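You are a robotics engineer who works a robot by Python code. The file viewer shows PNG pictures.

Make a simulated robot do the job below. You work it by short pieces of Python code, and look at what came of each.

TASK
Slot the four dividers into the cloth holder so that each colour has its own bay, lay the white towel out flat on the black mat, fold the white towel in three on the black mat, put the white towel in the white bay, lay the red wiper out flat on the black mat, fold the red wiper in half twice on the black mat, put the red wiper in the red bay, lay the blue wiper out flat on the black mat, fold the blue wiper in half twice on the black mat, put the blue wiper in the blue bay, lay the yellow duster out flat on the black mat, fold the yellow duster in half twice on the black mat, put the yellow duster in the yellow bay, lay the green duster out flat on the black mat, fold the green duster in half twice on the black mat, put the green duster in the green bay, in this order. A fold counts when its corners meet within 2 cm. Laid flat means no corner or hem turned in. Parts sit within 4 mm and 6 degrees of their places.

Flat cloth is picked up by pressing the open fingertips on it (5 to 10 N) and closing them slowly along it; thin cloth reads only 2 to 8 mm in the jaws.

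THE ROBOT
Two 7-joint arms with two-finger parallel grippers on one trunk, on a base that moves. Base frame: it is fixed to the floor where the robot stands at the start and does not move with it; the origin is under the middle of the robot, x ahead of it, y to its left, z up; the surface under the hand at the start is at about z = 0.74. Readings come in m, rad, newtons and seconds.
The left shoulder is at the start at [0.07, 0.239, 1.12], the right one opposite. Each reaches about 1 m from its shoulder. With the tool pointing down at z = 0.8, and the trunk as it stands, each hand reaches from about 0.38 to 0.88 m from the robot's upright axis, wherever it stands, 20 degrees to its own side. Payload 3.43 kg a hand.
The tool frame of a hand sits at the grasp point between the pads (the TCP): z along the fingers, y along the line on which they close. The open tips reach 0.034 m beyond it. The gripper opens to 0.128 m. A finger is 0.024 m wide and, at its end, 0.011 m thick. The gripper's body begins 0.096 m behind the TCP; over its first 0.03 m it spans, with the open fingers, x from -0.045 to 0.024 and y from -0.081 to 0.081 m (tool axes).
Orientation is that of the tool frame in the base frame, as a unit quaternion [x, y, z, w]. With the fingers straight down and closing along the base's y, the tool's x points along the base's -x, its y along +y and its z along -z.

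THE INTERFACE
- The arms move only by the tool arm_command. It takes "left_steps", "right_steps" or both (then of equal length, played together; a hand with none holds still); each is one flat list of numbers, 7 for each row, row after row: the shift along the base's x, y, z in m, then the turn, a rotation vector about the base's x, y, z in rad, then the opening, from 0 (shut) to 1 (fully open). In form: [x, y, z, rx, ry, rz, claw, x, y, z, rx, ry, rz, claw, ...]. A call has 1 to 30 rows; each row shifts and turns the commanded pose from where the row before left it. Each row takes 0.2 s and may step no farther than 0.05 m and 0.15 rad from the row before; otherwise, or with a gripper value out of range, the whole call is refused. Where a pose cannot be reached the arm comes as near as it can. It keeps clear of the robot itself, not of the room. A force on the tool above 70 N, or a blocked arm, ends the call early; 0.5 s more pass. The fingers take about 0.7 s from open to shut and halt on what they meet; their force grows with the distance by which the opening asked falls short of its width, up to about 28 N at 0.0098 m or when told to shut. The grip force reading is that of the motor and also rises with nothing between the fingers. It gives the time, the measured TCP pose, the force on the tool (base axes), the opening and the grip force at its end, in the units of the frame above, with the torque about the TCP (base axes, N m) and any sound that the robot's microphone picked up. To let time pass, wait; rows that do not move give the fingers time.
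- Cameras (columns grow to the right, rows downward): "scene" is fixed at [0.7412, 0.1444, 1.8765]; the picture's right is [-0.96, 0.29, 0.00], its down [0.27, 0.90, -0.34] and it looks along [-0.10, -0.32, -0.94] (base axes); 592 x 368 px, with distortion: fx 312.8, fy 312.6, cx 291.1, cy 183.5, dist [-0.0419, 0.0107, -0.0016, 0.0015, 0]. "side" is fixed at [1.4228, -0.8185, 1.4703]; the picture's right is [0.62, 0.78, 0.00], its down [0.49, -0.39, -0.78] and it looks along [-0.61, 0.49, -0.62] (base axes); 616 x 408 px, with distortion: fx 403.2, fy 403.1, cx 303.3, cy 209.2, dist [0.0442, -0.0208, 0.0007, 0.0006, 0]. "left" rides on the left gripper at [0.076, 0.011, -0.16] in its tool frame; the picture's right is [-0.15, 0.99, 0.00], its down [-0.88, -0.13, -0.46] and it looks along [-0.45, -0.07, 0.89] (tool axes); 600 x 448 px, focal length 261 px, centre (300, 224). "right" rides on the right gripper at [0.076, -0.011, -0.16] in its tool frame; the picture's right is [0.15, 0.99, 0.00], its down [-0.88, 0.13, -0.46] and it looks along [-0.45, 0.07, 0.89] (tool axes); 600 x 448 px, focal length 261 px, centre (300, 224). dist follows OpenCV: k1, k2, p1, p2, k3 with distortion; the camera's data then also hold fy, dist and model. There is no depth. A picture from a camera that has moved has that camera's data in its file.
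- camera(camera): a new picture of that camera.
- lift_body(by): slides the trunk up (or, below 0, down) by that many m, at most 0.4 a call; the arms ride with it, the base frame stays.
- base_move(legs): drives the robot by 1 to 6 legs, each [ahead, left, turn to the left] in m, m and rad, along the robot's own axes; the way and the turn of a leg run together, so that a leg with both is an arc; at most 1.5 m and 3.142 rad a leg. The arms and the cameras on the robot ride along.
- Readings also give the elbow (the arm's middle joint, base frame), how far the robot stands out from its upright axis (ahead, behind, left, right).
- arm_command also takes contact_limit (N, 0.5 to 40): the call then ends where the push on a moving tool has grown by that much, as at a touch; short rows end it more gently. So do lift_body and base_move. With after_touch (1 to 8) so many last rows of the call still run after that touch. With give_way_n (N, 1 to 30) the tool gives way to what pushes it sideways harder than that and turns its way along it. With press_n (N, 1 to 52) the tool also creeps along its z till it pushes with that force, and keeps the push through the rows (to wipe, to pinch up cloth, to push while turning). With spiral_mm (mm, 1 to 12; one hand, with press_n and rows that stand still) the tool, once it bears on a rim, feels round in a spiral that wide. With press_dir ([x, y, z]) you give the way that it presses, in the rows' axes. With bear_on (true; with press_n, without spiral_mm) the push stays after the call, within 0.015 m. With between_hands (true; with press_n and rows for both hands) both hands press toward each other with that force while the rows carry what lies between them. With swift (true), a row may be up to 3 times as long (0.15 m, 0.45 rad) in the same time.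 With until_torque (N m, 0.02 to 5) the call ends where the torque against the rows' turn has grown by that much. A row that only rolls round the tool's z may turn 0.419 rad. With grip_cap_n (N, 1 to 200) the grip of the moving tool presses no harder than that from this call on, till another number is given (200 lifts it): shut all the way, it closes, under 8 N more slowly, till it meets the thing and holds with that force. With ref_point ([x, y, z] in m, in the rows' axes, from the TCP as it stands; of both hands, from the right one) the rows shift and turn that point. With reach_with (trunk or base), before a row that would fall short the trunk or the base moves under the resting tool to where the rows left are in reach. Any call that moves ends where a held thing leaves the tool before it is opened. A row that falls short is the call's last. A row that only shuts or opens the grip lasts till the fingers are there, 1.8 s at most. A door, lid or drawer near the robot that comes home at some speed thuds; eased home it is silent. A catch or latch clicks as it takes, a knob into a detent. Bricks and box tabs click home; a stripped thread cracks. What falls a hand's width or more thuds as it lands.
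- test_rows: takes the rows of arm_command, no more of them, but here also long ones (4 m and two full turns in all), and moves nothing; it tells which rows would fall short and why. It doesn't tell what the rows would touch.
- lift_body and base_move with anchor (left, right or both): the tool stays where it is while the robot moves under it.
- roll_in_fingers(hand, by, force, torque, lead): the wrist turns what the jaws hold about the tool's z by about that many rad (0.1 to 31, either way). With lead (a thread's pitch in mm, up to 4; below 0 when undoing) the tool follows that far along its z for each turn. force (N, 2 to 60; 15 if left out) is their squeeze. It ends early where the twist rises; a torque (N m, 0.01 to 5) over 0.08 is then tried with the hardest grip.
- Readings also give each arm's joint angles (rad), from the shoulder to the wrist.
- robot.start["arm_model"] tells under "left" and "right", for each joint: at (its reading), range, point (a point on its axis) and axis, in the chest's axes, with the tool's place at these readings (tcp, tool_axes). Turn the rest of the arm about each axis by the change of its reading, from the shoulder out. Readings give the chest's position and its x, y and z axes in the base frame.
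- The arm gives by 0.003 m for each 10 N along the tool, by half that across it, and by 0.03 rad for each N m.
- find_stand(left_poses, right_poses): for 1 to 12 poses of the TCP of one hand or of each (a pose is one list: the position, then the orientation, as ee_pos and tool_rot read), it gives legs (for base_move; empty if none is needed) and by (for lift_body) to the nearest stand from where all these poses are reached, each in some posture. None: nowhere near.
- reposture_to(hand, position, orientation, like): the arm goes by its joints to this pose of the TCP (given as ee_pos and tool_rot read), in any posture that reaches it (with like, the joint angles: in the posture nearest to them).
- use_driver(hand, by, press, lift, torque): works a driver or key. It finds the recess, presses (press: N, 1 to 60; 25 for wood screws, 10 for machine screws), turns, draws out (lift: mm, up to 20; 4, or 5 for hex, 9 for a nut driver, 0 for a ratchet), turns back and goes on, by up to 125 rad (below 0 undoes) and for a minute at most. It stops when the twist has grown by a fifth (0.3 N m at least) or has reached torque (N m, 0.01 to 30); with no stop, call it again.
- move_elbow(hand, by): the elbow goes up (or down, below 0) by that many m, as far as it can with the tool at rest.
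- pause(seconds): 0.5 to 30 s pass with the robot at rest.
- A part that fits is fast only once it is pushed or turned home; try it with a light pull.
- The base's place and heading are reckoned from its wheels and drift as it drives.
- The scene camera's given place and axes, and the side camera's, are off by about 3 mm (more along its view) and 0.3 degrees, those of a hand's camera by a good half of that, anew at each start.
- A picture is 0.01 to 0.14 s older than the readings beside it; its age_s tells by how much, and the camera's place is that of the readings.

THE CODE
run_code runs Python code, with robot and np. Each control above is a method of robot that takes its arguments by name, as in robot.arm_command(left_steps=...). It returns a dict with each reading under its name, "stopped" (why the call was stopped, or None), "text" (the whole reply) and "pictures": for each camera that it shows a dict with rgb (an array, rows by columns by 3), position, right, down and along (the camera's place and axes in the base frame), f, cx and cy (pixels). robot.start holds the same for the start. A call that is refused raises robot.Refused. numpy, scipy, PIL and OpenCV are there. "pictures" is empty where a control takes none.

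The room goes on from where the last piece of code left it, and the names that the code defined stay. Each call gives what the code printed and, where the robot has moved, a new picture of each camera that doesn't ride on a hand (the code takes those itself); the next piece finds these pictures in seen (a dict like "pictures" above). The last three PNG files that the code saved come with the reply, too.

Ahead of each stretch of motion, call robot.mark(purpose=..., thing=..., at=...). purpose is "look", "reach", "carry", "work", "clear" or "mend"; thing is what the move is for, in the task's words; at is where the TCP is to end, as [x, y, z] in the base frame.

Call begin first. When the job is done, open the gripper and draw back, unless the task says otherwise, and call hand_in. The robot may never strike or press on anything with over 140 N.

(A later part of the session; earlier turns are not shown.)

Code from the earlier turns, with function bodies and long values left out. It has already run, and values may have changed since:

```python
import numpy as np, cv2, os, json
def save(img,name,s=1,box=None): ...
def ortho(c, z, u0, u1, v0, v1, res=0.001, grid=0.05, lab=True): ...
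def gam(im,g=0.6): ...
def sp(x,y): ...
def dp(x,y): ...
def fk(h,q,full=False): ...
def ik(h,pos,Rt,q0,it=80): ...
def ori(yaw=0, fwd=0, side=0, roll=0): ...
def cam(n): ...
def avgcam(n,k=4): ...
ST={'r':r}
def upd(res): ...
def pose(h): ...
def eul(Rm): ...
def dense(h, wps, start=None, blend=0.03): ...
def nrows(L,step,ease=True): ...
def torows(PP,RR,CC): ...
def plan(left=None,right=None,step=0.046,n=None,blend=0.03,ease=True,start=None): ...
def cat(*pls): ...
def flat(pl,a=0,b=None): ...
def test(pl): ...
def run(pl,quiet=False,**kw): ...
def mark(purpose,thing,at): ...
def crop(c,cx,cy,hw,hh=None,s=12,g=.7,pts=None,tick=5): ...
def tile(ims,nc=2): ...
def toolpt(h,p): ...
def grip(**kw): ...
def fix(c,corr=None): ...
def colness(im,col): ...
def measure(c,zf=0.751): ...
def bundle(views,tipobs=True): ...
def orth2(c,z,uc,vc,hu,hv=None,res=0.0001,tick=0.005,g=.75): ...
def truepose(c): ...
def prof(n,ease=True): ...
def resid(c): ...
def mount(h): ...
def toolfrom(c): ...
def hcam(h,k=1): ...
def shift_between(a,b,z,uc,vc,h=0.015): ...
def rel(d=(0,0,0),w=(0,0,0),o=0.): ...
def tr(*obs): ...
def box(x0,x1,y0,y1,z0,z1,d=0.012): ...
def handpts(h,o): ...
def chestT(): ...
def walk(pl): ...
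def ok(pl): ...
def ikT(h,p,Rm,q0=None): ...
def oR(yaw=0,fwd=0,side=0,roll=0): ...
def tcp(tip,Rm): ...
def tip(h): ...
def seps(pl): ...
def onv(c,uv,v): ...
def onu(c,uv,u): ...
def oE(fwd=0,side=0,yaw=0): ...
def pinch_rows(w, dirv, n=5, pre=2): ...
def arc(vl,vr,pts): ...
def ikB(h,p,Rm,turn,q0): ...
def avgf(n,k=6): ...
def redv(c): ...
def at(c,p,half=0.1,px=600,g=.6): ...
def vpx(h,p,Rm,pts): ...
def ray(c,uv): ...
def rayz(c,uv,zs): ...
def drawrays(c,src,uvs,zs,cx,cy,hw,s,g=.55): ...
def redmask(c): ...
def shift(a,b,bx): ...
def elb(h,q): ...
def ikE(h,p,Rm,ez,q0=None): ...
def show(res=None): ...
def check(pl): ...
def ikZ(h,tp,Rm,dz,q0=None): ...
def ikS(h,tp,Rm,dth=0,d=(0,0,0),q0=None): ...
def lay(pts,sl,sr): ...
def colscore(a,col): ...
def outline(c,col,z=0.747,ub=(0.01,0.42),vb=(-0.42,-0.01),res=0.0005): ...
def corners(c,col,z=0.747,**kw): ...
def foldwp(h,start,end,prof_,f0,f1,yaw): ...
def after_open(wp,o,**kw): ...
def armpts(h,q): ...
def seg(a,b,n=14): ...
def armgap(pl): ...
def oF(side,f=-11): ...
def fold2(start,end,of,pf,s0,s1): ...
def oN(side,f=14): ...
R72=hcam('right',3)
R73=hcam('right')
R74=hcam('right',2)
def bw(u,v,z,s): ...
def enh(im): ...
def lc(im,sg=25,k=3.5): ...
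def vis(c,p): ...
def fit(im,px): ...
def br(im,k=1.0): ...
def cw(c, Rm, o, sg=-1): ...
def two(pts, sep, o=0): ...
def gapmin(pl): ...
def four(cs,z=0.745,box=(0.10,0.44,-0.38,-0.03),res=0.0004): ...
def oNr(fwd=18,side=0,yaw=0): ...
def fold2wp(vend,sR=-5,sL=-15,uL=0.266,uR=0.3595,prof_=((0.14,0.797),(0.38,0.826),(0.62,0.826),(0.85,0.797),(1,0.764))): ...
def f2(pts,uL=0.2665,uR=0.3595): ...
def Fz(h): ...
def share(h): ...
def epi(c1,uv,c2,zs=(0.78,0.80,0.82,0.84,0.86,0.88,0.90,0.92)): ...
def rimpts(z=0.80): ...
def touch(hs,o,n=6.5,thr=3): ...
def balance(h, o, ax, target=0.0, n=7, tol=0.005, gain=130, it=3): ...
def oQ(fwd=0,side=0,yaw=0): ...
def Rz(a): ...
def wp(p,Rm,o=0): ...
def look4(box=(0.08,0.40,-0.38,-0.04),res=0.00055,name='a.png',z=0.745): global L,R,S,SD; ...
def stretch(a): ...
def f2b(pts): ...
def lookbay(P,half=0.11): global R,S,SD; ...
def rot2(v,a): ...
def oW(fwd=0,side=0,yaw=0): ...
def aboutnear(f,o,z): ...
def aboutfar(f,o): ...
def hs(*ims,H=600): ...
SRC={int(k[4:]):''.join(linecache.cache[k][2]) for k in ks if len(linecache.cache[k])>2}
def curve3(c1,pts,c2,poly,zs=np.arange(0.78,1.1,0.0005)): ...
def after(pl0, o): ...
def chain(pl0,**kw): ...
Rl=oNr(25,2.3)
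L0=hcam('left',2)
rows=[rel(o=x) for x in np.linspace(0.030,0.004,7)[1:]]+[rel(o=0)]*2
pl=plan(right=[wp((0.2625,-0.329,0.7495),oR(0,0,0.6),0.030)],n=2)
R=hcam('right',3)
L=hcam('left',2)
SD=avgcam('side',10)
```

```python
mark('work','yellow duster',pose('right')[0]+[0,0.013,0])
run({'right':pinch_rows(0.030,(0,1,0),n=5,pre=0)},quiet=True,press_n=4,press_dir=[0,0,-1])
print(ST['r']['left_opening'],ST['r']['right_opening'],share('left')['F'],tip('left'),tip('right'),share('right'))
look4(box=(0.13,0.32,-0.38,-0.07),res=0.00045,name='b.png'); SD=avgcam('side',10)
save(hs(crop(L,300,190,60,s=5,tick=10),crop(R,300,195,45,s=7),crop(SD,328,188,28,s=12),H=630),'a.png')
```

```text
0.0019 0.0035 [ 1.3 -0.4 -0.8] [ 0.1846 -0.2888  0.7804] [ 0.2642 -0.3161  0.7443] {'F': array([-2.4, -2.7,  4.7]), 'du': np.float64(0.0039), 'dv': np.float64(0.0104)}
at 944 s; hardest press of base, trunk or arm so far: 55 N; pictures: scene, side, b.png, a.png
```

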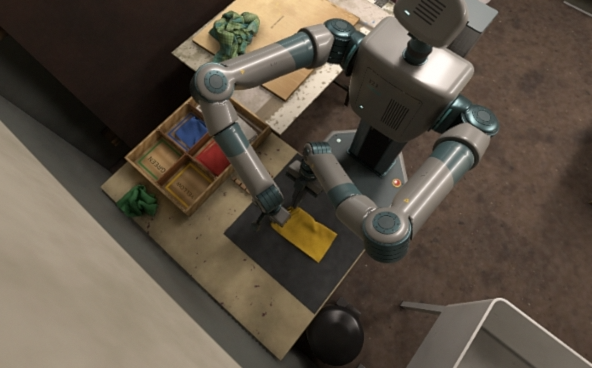

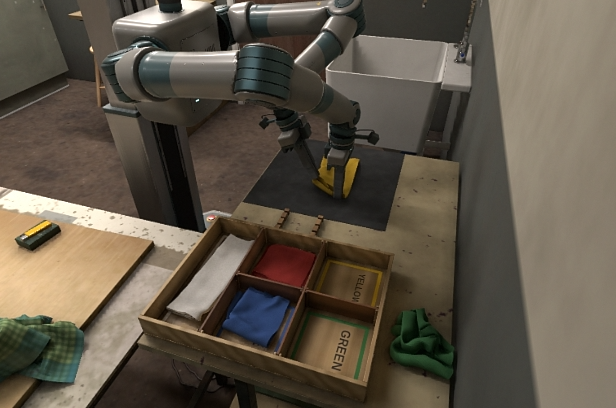

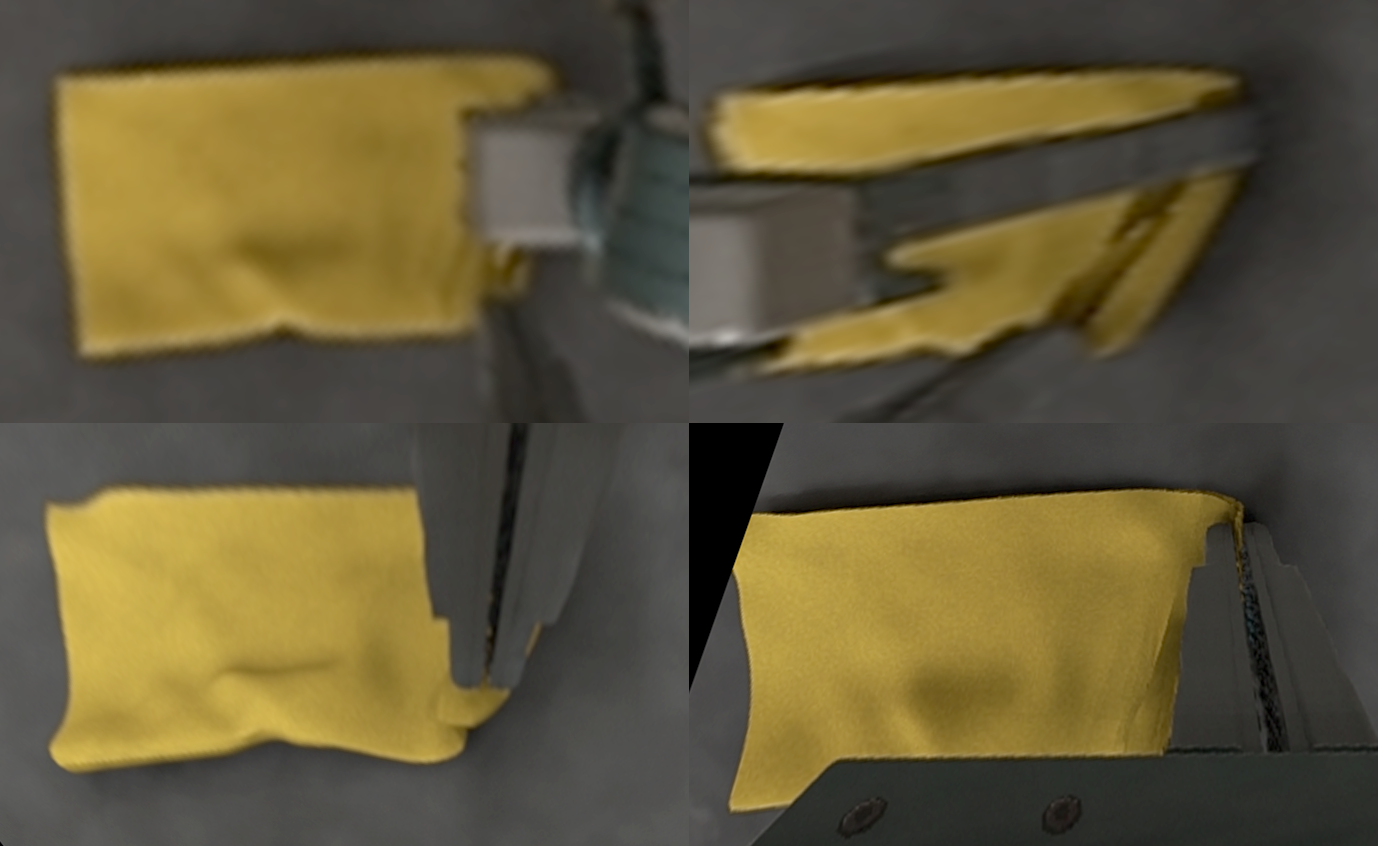

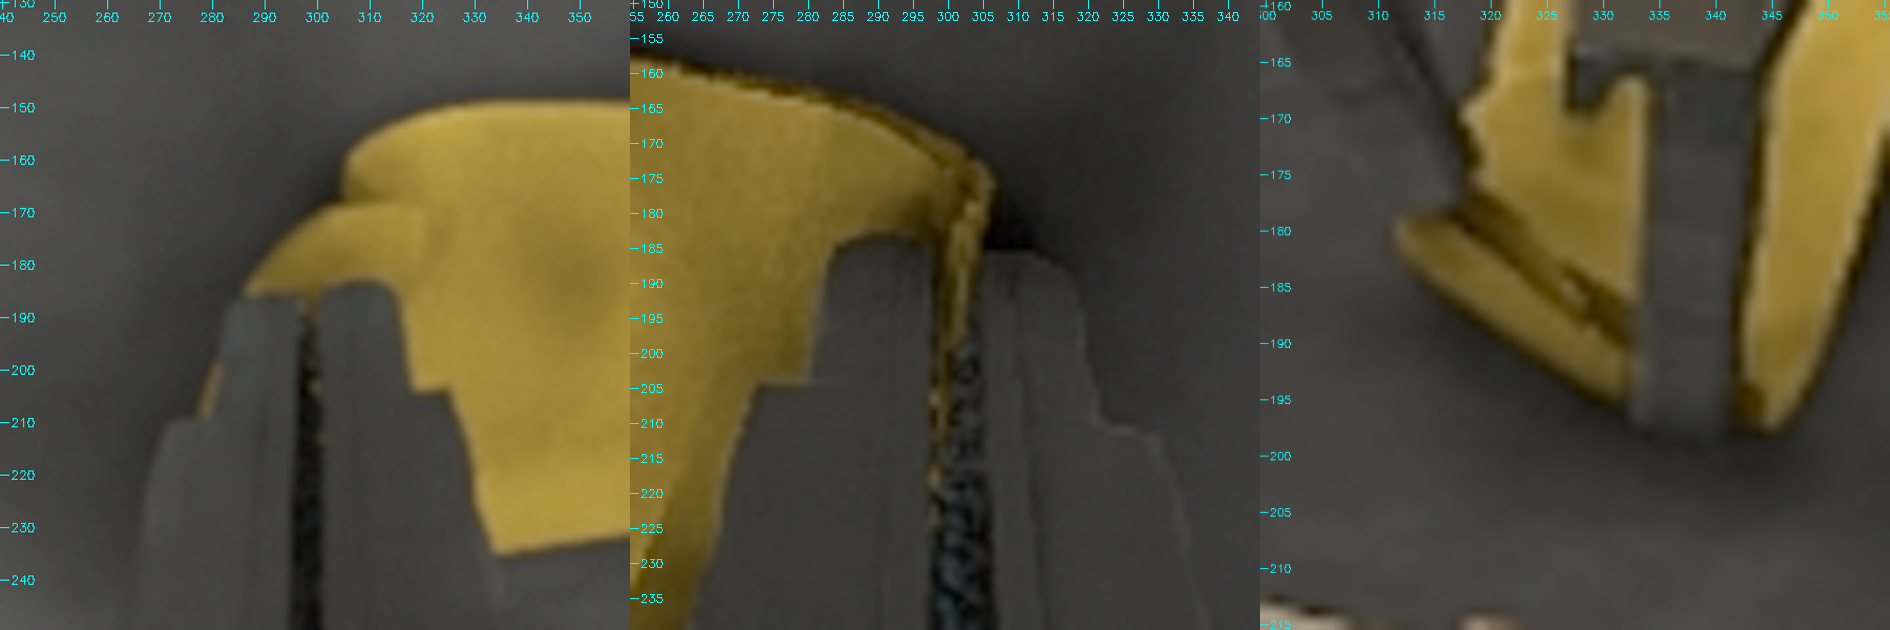

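```python
def f2c(pts):
    wl=[];wr=[]
    for uL,vL,zL,fl,sl,uR,vR,zR,sr in pts:
        wl.append(wp((uL,vL,zL),oNr(fl,sl))); wr.append(wp((uR,vR,zR),oR(0,0,sr)))
    return wl,wr
PA=[(0.182,-0.278,0.783,25,2,0.263,-0.302,0.768,0),(0.178,-0.243,0.797,24,-4,0.261,-0.257,0.792,-6),(0.176,-0.193,0.800,23,-13,0.259,-0.202,0.797,-15)]
PB=[(0.174,-0.153,0.791,22,-14,0.257,-0.160,0.787,-16),(0.173,-0.124,0.775,21,-14,0.256,-0.129,0.772,-15),(0.172,-0.110,0.767,21,-14,0.256,-0.115,0.764,-15)]
wl,wr=f2c(PA+PB); pl=plan(left=wl,right=wr,step=0.018,blend=0.02); print(gapmin(pl),armgap(pl),seps(pl)); good=ok(pl)
wl,wr=f2c(PA); pl=plan(left=wl,right=wr,step=0.018,blend=0.02)
if good and gapmin(pl)>0.028 and armgap(pl).min()>0.134:
    mark('work','yellow duster',wr[-1][0])
    run(pl,quiet=True); print(ST['r']['left_opening'],ST['r']['right_opening'],share('left')['F'],share('right')['F'])
    look4(box=(0.13,0.32,-0.33,-0.07),res=0.0004,name='b.png'); SD=avgcam('side',8)
    save(hs(crop(L,290,180,90,s=4,tick=20),crop(R,300,190,90,s=4,tick=20),at(SD,(0.22,-0.2,0.76),0.1,700),H=630),'a.png')
```

```text
0.03465367677230497 [0.152 0.153 0.154 0.154 0.153 0.153 0.151 0.15  0.148 0.146 0.145 0.143 0.142 0.141 0.141 0.141] [0.092 0.091 0.091 0.091 0.09  0.089 0.088 0.087 0.086 0.086 0.085 0.084 0.084 0.084 0.084 0.084]
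hands apart (0.035, 14) max u {'left': 0.196, 'right': 0.365} body z {'left': 0.855, 'right': 0.868} finger z {'left': 0.759, 'right': 0.744}
 | left elbow z>=1.15 margin (0.07, 4) q [ 1.74  0.71 -2.14  2.44  0.83 -1.04  1.91] | right elbow z>=1.17 margin (0.13, 2) q [ 1.78 -0.28 -2.14  1.24 -1.19  1.33  1.36]
rows 15 | every row is in reach
0.0019 0.0033 [-0.  -0.9 -0.6] [-0.  -0.2 -0.3]
at 947 s; hardest press of base, trunk or arm so far: 55 N; pictures: scene, side, b.png, a.png
```

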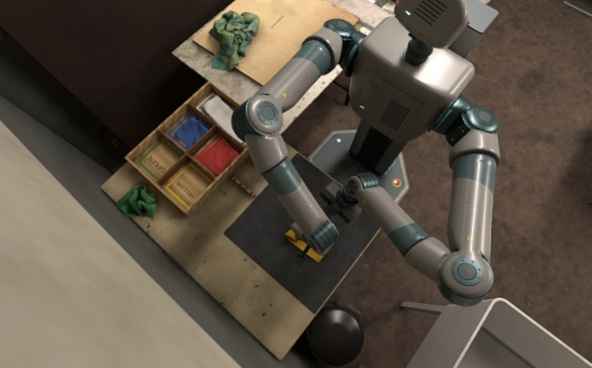

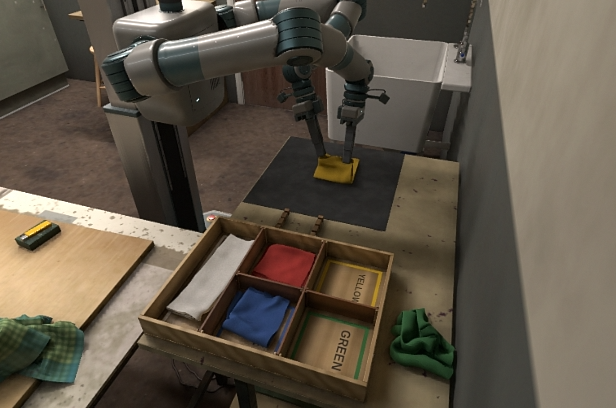

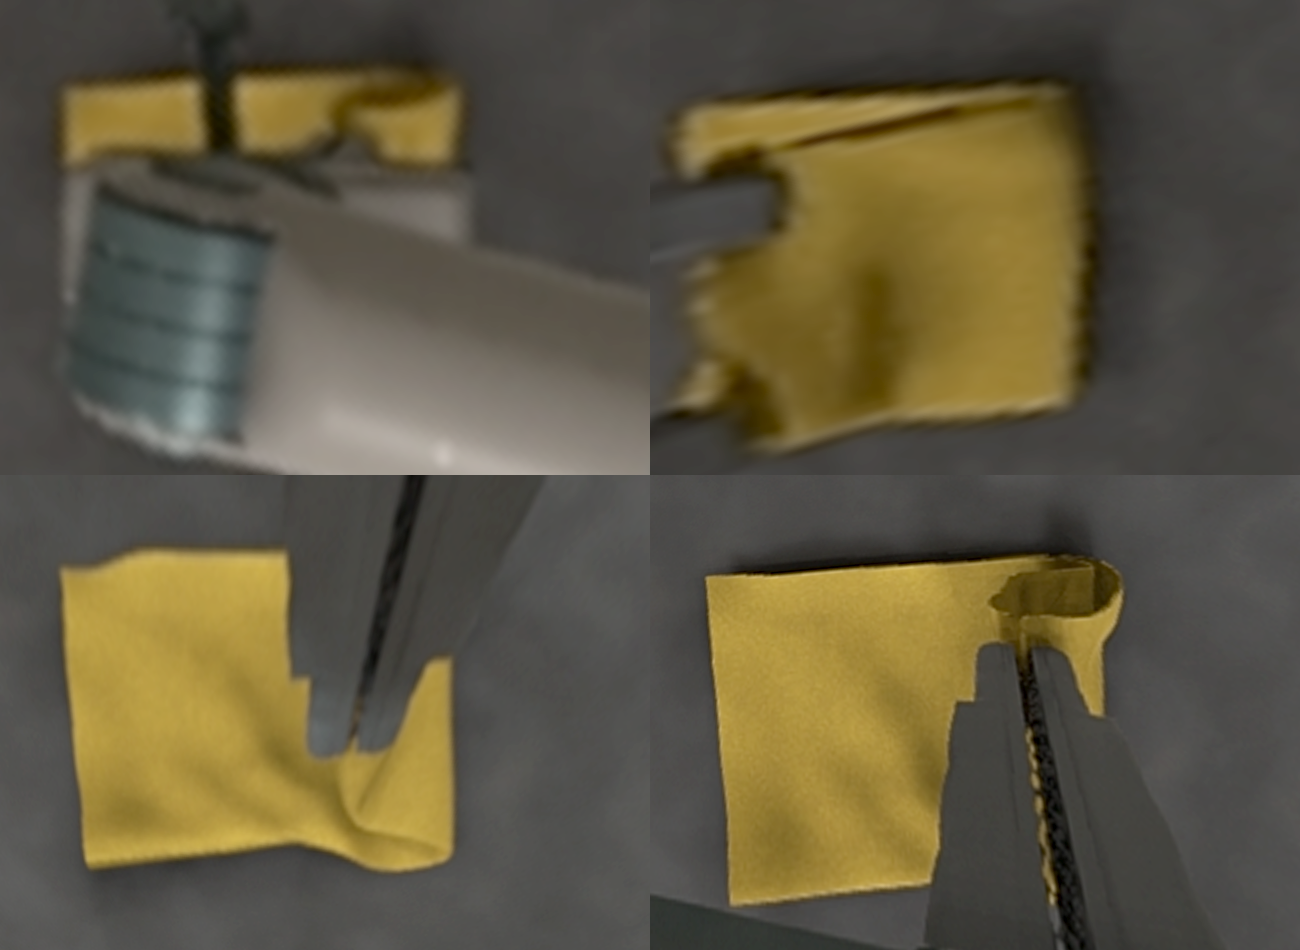

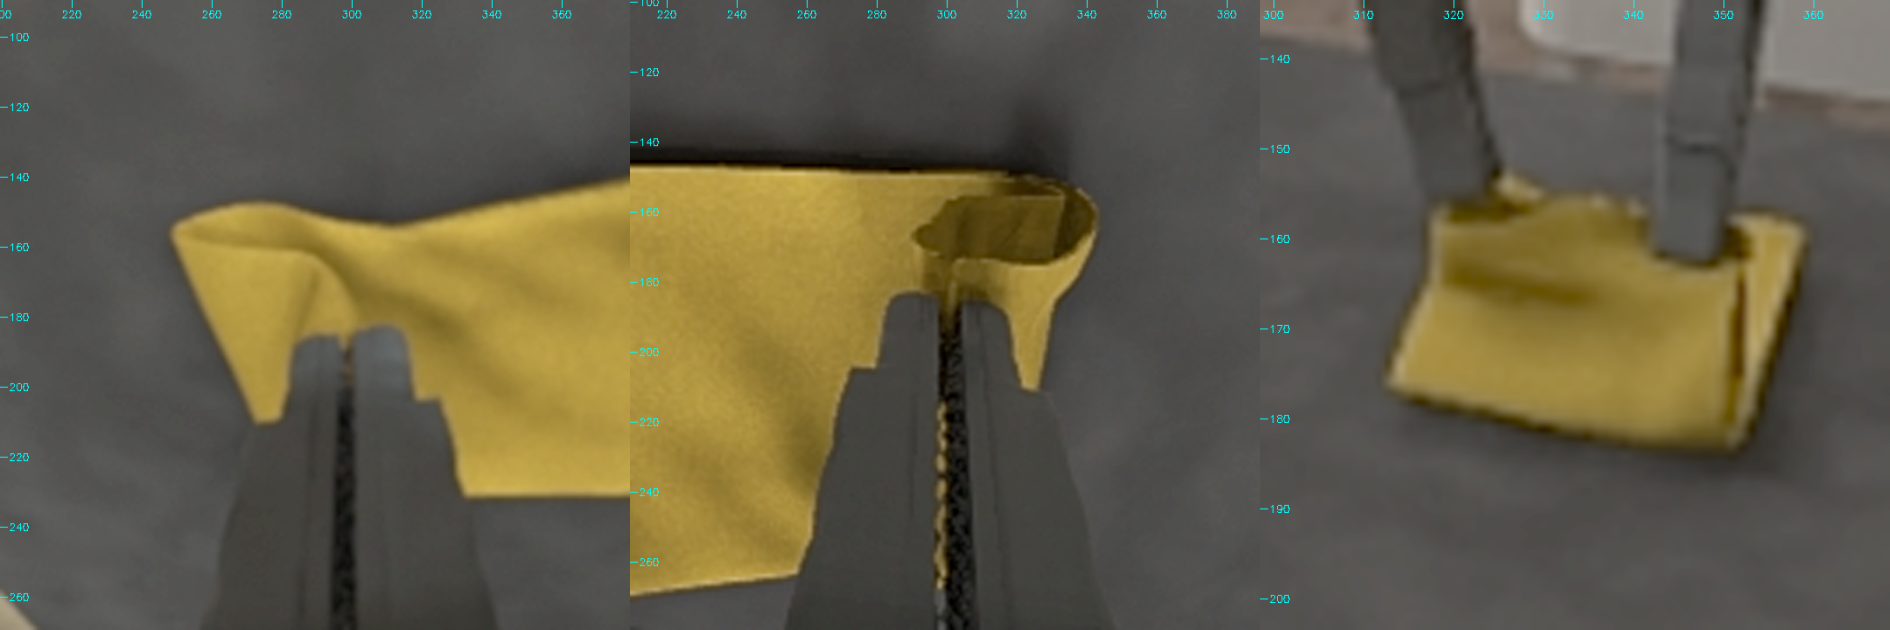

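```python
wl,wr=f2c(PB[:2]); pl=plan(left=wl,right=wr,step=0.014,blend=0.02); print(armgap(pl).min())
if ok(pl):
    mark('work','yellow duster',wr[-1][0])
    run(pl,quiet=True); print(ST['r']['left_opening'],ST['r']['right_opening'],share('left')['F'],share('right')['F'],tip('left'),tip('right'))
    look4(box=(0.13,0.32,-0.26,-0.06),res=0.0003,name='b.png'); SD=avgcam('side',8)
    save(hs(crop(L,270,180,90,s=4,tick=20),crop(R,330,190,90,s=4,tick=20),at(SD,(0.22,-0.17,0.76),0.1,700),H=630),'a.png')
```

```text
0.14
hands apart (0.034, 7) max u {'left': 0.188, 'right': 0.359} body z {'left': 0.863, 'right': 0.876} finger z {'left': 0.767, 'right': 0.768}
 | left elbow z>=1.15 margin (0.07, 4) q [ 1.75  0.67 -2.12  2.44  0.86 -1.06  1.94] | right elbow z>=1.18 margin (0.17, 2) q [ 1.8  -0.23 -2.13  1.3  -1.21  1.33  1.38]
rows 8 | every row is in reach
0.0019 0.0033 [0.7 0.6 0.6] [ 0.6 -1.   0.4] [ 0.1719 -0.1241  0.7754] [ 0.2558 -0.1305  0.7721]
at 949 s; hardest press of base, trunk or arm so far: 55 N; pictures: scene, side, b.png, a.png
```

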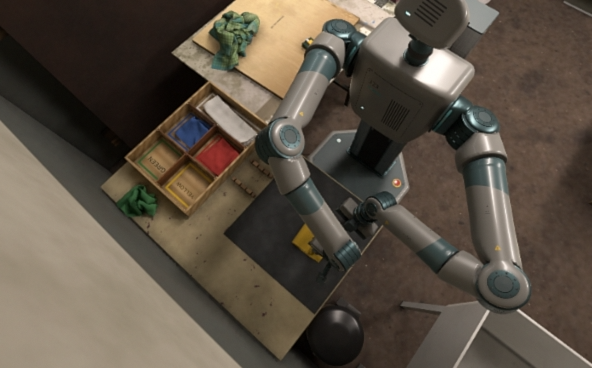

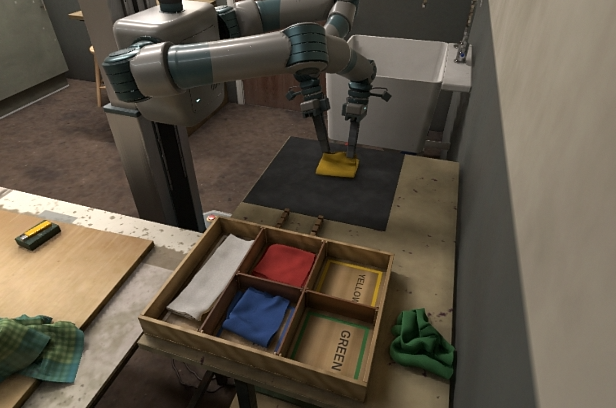

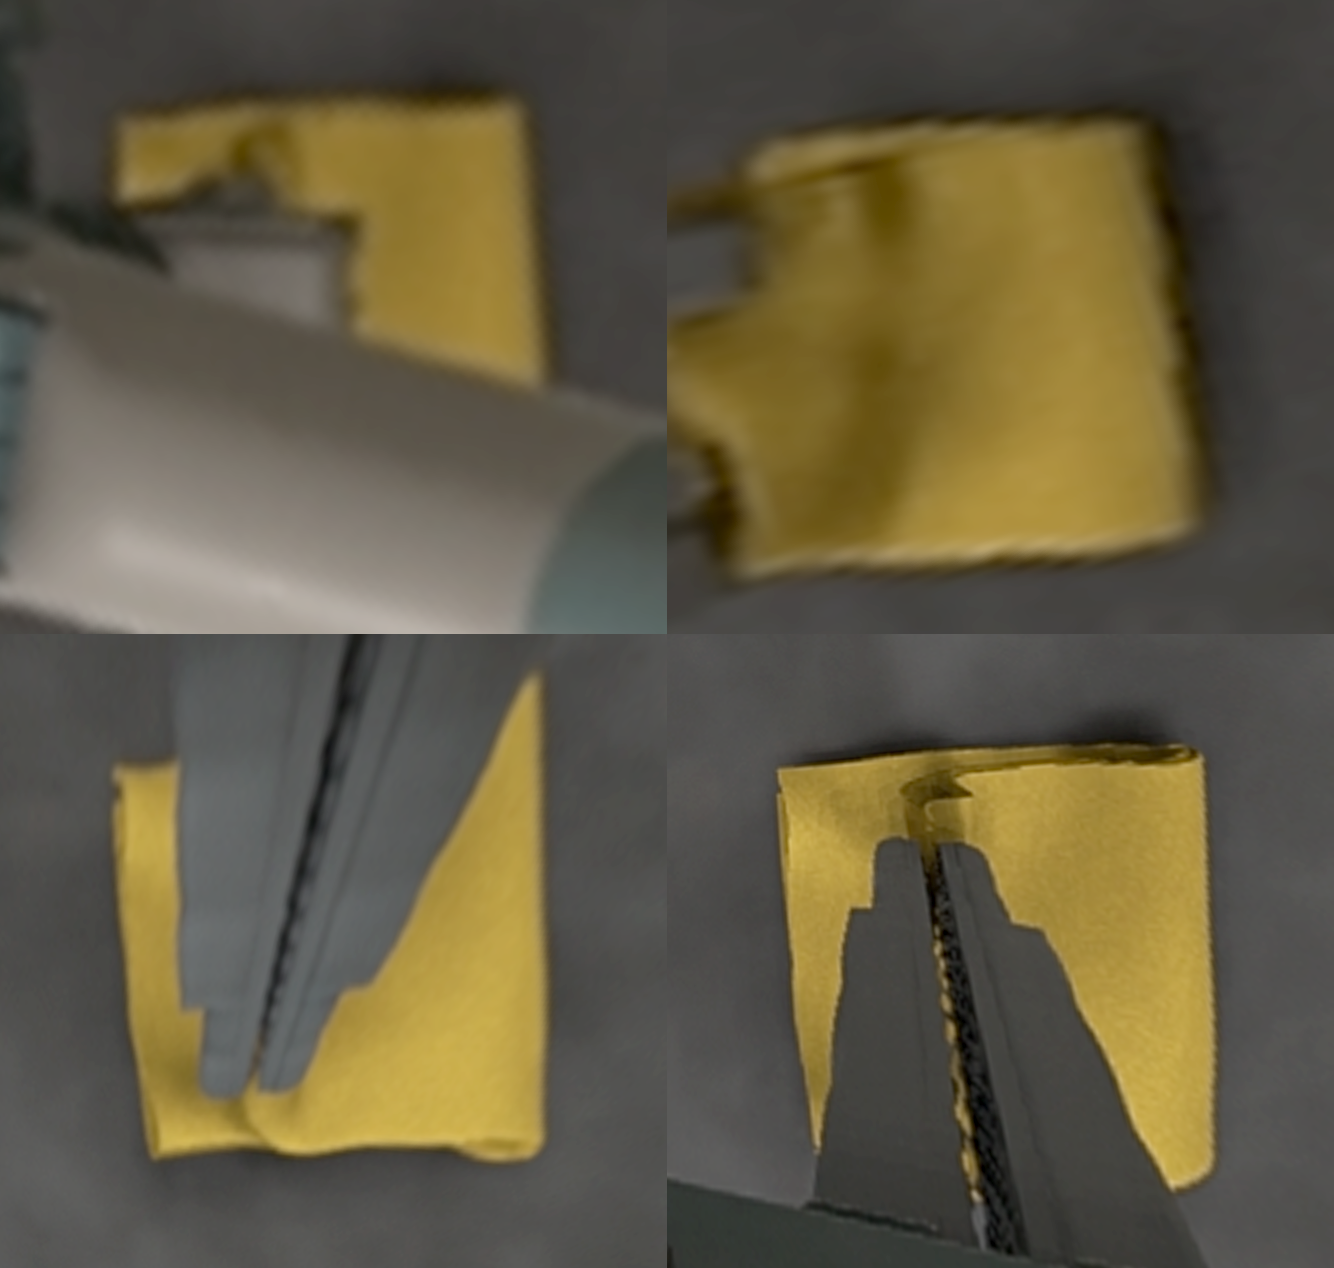

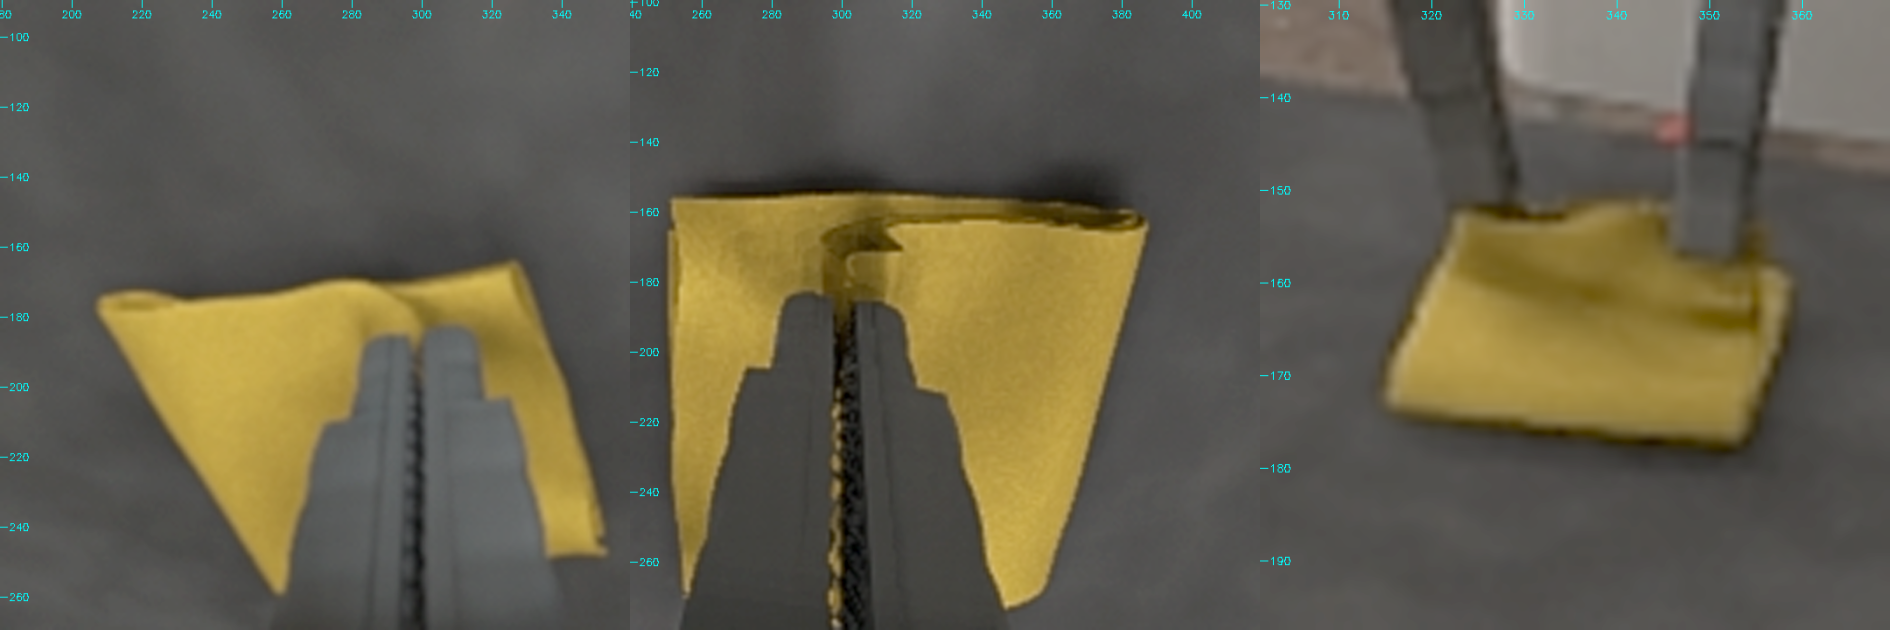

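```python
wl,wr=f2c([(0.171,-0.112,0.767,21,-14,0.2548,-0.1155,0.7635,-15)])
p0=plan(left=wl,right=wr,n=3)
mark('work','yellow duster',wr[-1][0]); run(p0,quiet=True)
op={'left':[rel((0,0.003,0.001),o=0.010),rel((0,0.004,0.002),o=0.018),rel(o=0.018)],'right':[rel((0,0.004,0.002),o=0.012),rel((0,0.006,0.003),o=0.024),rel(o=0.024)]}
wl2=[wp((0.167,-0.095,0.785),oNr(20,-12),0.018),wp((0.160,-0.06,0.815),oNr(16,-6),0.020)]
wr2=[wp((0.2548,-0.097,0.787),oR(0,0,-12),0.024),wp((0.250,-0.115,0.808),oR(0,0,-2),0.032)]
pl=chain(op,left=wl2,right=wr2,step=0.02,blend=0.01); print(armgap(pl).min(),gapmin(pl))
if ok(pl):
    mark('clear','yellow duster',wr2[-1][0]); run(pl,quiet=True); upd(robot.pause(seconds=0.6))
    look4(box=(0.13,0.32,-0.26,-0.06),res=0.0003,name='b.png',z=0.748); SD=avgcam('side',8)
    save(hs(crop(L,230,190,100,s=4,tick=20),crop(R,330,190,90,s=4,tick=20),at(SD,(0.22,-0.16,0.76),0.1,700),H=630),'a.png')
```

```text
0.141 0.03547111403612901
hands apart (0.035, 0) max u {'left': 0.184, 'right': 0.355} body z {'left': 0.855, 'right': 0.868} finger z {'left': 0.759, 'right': 0.76}
 | right elbow z>=1.16 margin (0.13, 2) q [ 1.82 -0.07 -1.99  1.47 -1.26  1.21  1.42] | left elbow z>=1.15 margin (0.05, 4) q [ 1.96  0.74 -2.17  2.45  1.17 -1.08  1.78]
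rows 8 | every row is in reach
at 953 s; hardest press of base, trunk or arm so far: 55 N; pictures: scene, side, b.png, a.png
```

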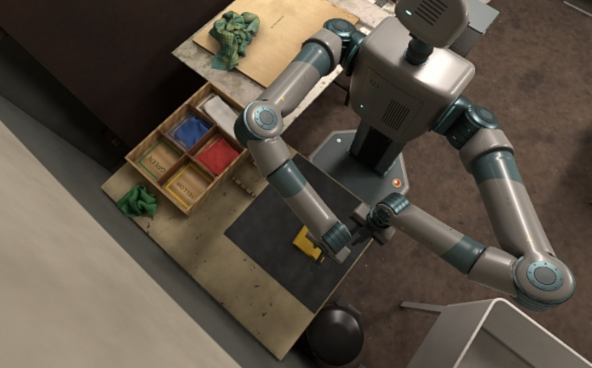

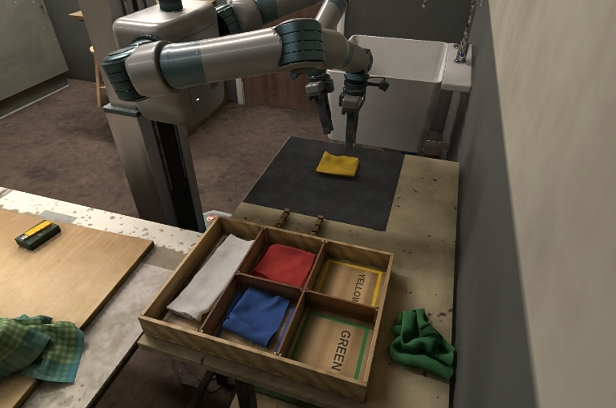

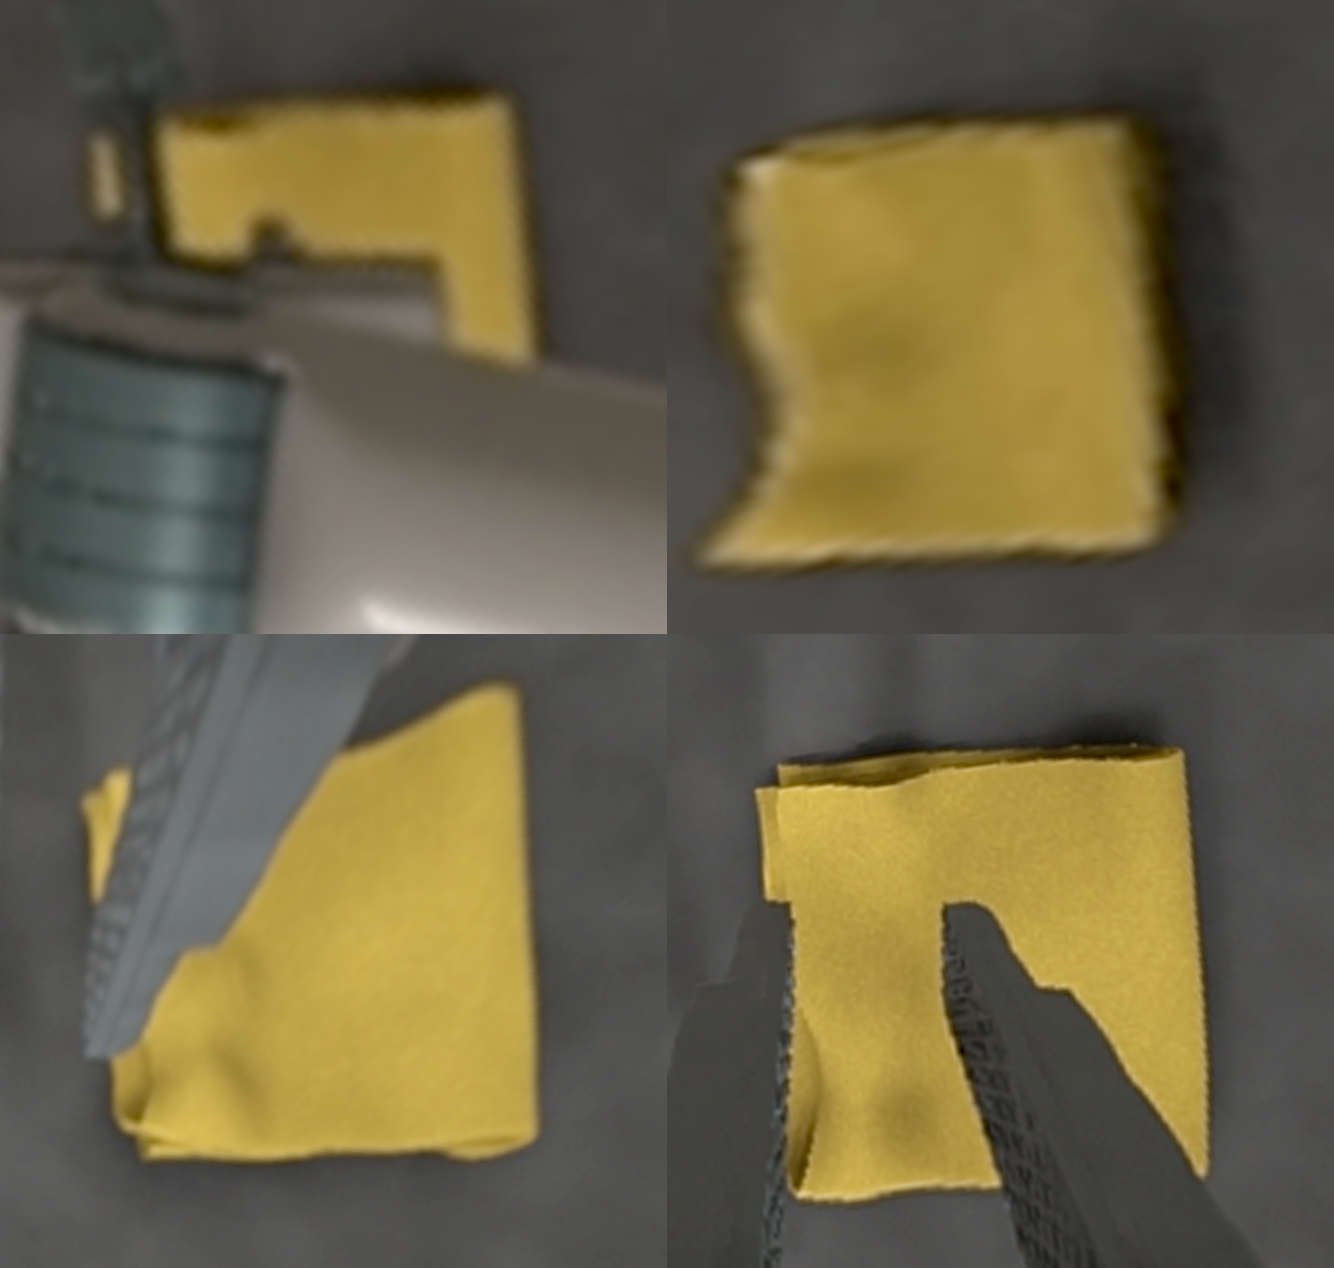

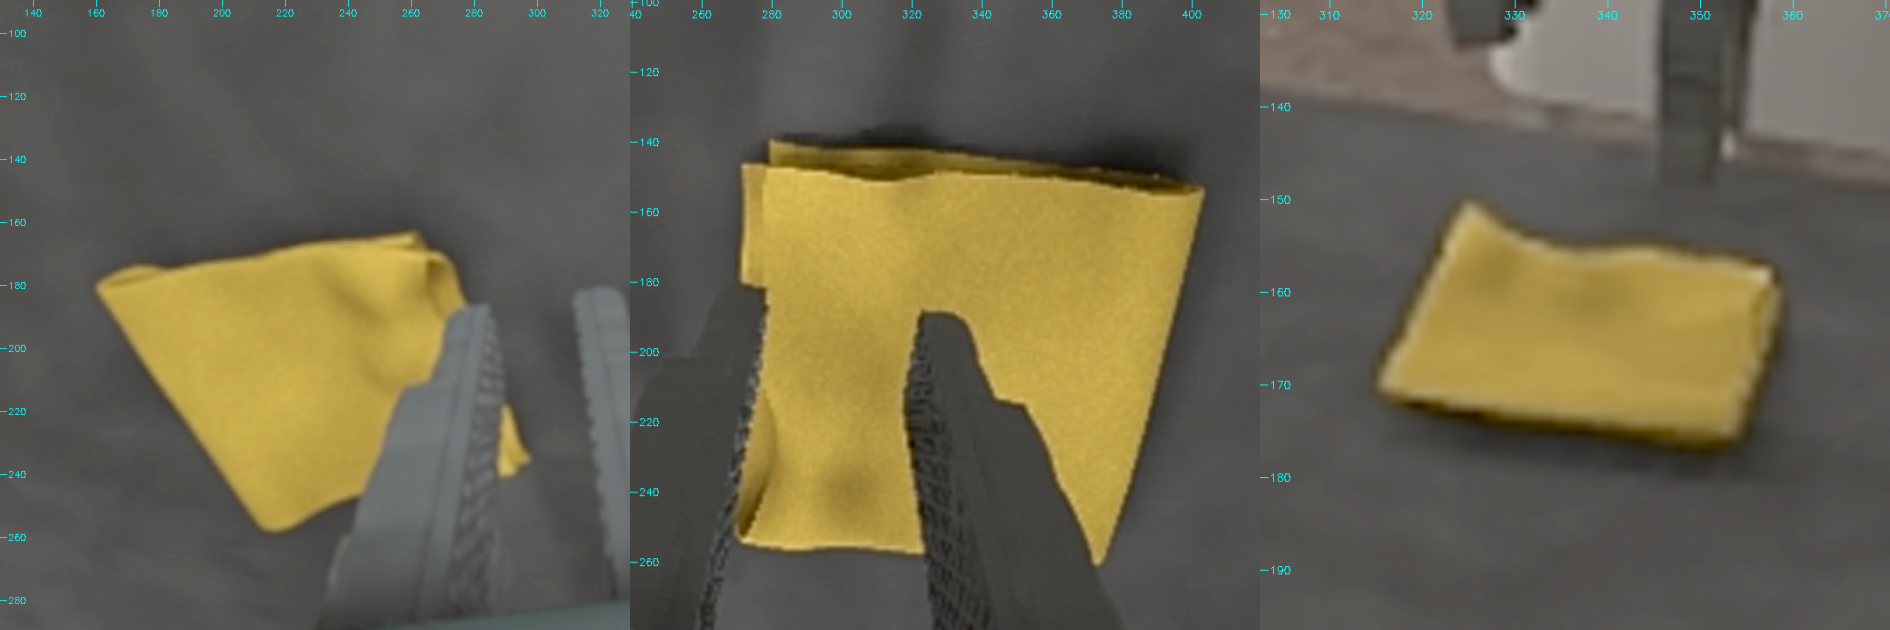

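```python
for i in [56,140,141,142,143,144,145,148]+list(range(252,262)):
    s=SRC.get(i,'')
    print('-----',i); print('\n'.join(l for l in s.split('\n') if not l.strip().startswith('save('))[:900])
save(hs(crop(R72,300,190,100,s=3,tick=20),crop(R73,300,190,60,s=5,tick=10),crop(R74,300,190,60,s=5,tick=10),H=600),'a.png')
```

```text
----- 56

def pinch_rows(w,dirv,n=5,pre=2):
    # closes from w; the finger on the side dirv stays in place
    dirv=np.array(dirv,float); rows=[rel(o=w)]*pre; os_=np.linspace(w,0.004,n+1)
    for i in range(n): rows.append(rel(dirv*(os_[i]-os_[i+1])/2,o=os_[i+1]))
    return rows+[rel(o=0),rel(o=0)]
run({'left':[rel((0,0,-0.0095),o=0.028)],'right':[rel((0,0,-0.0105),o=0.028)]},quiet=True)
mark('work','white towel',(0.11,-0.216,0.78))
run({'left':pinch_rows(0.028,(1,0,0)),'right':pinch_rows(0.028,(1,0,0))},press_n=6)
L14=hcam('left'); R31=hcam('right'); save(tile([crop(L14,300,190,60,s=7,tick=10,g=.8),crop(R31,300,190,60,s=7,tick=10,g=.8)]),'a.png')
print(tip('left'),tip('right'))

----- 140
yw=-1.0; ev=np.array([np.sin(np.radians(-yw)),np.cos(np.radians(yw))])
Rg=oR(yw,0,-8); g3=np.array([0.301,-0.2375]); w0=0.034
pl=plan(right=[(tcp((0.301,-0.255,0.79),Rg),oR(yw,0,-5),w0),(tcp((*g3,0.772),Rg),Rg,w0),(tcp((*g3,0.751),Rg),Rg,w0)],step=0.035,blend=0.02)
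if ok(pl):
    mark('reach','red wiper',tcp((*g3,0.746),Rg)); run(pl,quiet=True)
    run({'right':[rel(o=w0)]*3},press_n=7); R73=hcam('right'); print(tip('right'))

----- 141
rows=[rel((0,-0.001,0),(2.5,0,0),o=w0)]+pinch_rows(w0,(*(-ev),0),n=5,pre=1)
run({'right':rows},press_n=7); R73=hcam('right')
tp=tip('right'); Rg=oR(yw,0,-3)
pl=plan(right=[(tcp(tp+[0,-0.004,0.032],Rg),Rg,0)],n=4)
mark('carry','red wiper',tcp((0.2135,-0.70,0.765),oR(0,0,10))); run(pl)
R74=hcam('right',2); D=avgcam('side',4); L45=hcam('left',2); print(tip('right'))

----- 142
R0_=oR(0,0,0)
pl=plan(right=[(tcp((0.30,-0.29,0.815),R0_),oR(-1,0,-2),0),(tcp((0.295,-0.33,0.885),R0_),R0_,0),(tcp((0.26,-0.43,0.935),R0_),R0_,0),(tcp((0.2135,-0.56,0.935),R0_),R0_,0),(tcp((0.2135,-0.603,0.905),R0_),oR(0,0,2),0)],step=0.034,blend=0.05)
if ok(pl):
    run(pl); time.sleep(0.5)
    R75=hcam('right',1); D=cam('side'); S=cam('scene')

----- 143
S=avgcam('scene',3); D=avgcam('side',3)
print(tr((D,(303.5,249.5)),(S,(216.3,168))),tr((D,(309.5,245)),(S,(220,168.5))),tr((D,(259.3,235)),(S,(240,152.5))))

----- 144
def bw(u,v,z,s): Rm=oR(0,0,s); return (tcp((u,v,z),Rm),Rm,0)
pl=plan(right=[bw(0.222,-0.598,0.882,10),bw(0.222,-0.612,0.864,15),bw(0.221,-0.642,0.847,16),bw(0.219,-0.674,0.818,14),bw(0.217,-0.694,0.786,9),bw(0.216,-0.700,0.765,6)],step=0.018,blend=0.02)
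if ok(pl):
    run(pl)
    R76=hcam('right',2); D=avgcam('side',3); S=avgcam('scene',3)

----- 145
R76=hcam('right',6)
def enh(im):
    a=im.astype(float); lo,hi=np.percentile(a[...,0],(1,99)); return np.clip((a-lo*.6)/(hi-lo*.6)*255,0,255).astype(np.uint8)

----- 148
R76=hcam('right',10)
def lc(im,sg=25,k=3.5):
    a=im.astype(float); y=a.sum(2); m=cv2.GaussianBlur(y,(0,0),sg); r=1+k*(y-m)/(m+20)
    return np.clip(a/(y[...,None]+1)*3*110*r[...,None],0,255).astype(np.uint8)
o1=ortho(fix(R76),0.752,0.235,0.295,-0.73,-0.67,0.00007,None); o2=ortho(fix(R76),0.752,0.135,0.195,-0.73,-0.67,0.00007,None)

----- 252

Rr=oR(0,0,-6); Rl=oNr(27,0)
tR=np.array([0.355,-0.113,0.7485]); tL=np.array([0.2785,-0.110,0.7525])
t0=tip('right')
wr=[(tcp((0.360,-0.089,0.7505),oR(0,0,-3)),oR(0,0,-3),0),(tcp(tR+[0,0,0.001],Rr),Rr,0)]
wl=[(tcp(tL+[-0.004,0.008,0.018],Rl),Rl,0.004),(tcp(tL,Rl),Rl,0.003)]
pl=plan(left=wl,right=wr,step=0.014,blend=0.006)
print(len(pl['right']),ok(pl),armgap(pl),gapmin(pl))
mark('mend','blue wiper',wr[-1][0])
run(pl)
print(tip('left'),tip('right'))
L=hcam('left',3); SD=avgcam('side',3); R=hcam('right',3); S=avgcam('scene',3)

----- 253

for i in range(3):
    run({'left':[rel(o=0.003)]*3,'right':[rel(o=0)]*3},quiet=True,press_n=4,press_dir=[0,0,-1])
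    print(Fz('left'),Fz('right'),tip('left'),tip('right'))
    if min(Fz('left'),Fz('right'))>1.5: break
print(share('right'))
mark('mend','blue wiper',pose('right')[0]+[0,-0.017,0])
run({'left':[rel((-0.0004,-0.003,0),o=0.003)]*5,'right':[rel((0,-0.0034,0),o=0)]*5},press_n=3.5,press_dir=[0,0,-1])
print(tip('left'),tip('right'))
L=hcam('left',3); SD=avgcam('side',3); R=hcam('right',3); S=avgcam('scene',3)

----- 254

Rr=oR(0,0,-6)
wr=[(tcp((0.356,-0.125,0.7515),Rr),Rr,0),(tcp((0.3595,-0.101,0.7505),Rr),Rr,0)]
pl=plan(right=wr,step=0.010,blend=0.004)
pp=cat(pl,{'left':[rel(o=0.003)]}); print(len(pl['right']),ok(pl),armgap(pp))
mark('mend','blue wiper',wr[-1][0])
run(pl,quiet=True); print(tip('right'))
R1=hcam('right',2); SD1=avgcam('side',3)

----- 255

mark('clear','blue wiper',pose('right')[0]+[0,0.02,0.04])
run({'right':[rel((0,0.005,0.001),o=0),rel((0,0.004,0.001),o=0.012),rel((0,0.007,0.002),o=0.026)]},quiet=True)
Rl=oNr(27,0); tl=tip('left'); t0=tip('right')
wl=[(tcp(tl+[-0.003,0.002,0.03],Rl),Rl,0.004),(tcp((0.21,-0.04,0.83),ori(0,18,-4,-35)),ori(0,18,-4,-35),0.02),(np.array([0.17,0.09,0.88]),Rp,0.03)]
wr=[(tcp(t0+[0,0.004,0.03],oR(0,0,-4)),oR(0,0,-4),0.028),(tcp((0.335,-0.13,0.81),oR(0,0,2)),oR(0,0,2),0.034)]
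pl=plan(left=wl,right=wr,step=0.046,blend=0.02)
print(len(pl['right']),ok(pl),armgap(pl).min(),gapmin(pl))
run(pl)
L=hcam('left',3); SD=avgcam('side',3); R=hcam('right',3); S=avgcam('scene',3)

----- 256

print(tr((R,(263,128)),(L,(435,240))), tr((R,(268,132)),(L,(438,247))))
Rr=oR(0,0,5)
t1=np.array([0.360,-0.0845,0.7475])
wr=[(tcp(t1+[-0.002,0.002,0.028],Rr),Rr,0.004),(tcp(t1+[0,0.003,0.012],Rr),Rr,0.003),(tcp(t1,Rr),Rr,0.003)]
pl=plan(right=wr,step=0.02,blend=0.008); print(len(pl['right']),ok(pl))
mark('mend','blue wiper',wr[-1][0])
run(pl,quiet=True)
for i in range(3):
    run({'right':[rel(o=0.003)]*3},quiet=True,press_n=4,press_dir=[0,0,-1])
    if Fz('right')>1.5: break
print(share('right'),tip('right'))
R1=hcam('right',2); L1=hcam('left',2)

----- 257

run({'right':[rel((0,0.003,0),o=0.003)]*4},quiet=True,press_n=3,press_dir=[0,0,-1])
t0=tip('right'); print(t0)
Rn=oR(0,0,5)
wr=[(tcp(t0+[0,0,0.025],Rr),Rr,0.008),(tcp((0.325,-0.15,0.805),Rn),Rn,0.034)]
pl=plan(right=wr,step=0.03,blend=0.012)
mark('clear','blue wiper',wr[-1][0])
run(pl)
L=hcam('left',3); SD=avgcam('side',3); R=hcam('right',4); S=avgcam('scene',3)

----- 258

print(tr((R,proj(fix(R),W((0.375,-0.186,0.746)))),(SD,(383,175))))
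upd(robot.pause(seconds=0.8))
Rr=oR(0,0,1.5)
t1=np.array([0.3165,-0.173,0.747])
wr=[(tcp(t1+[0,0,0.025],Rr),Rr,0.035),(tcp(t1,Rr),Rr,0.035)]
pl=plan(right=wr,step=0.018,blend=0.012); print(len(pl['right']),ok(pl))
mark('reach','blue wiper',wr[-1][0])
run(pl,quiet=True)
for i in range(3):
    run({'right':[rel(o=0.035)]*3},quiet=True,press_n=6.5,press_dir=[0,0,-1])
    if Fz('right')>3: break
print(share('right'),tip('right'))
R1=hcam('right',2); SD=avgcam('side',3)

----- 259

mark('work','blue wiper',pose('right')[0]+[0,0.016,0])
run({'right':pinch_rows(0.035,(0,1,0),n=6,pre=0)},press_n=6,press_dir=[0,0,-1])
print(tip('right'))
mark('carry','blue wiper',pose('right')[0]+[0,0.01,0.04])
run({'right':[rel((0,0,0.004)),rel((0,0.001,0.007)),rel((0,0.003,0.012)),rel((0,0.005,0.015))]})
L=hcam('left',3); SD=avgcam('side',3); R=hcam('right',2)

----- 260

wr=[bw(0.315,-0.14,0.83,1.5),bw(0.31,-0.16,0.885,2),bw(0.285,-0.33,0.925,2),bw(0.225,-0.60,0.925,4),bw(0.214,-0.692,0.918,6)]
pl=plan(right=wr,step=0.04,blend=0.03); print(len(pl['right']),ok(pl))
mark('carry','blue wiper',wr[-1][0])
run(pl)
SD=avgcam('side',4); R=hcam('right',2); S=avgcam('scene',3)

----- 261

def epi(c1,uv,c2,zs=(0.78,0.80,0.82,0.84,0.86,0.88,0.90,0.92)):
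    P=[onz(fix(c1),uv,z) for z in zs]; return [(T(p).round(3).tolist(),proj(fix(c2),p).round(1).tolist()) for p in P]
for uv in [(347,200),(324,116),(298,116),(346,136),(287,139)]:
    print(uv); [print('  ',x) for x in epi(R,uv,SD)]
at 953 s; hardest press of base, trunk or arm so far: 55 N; pictures: a.png
```

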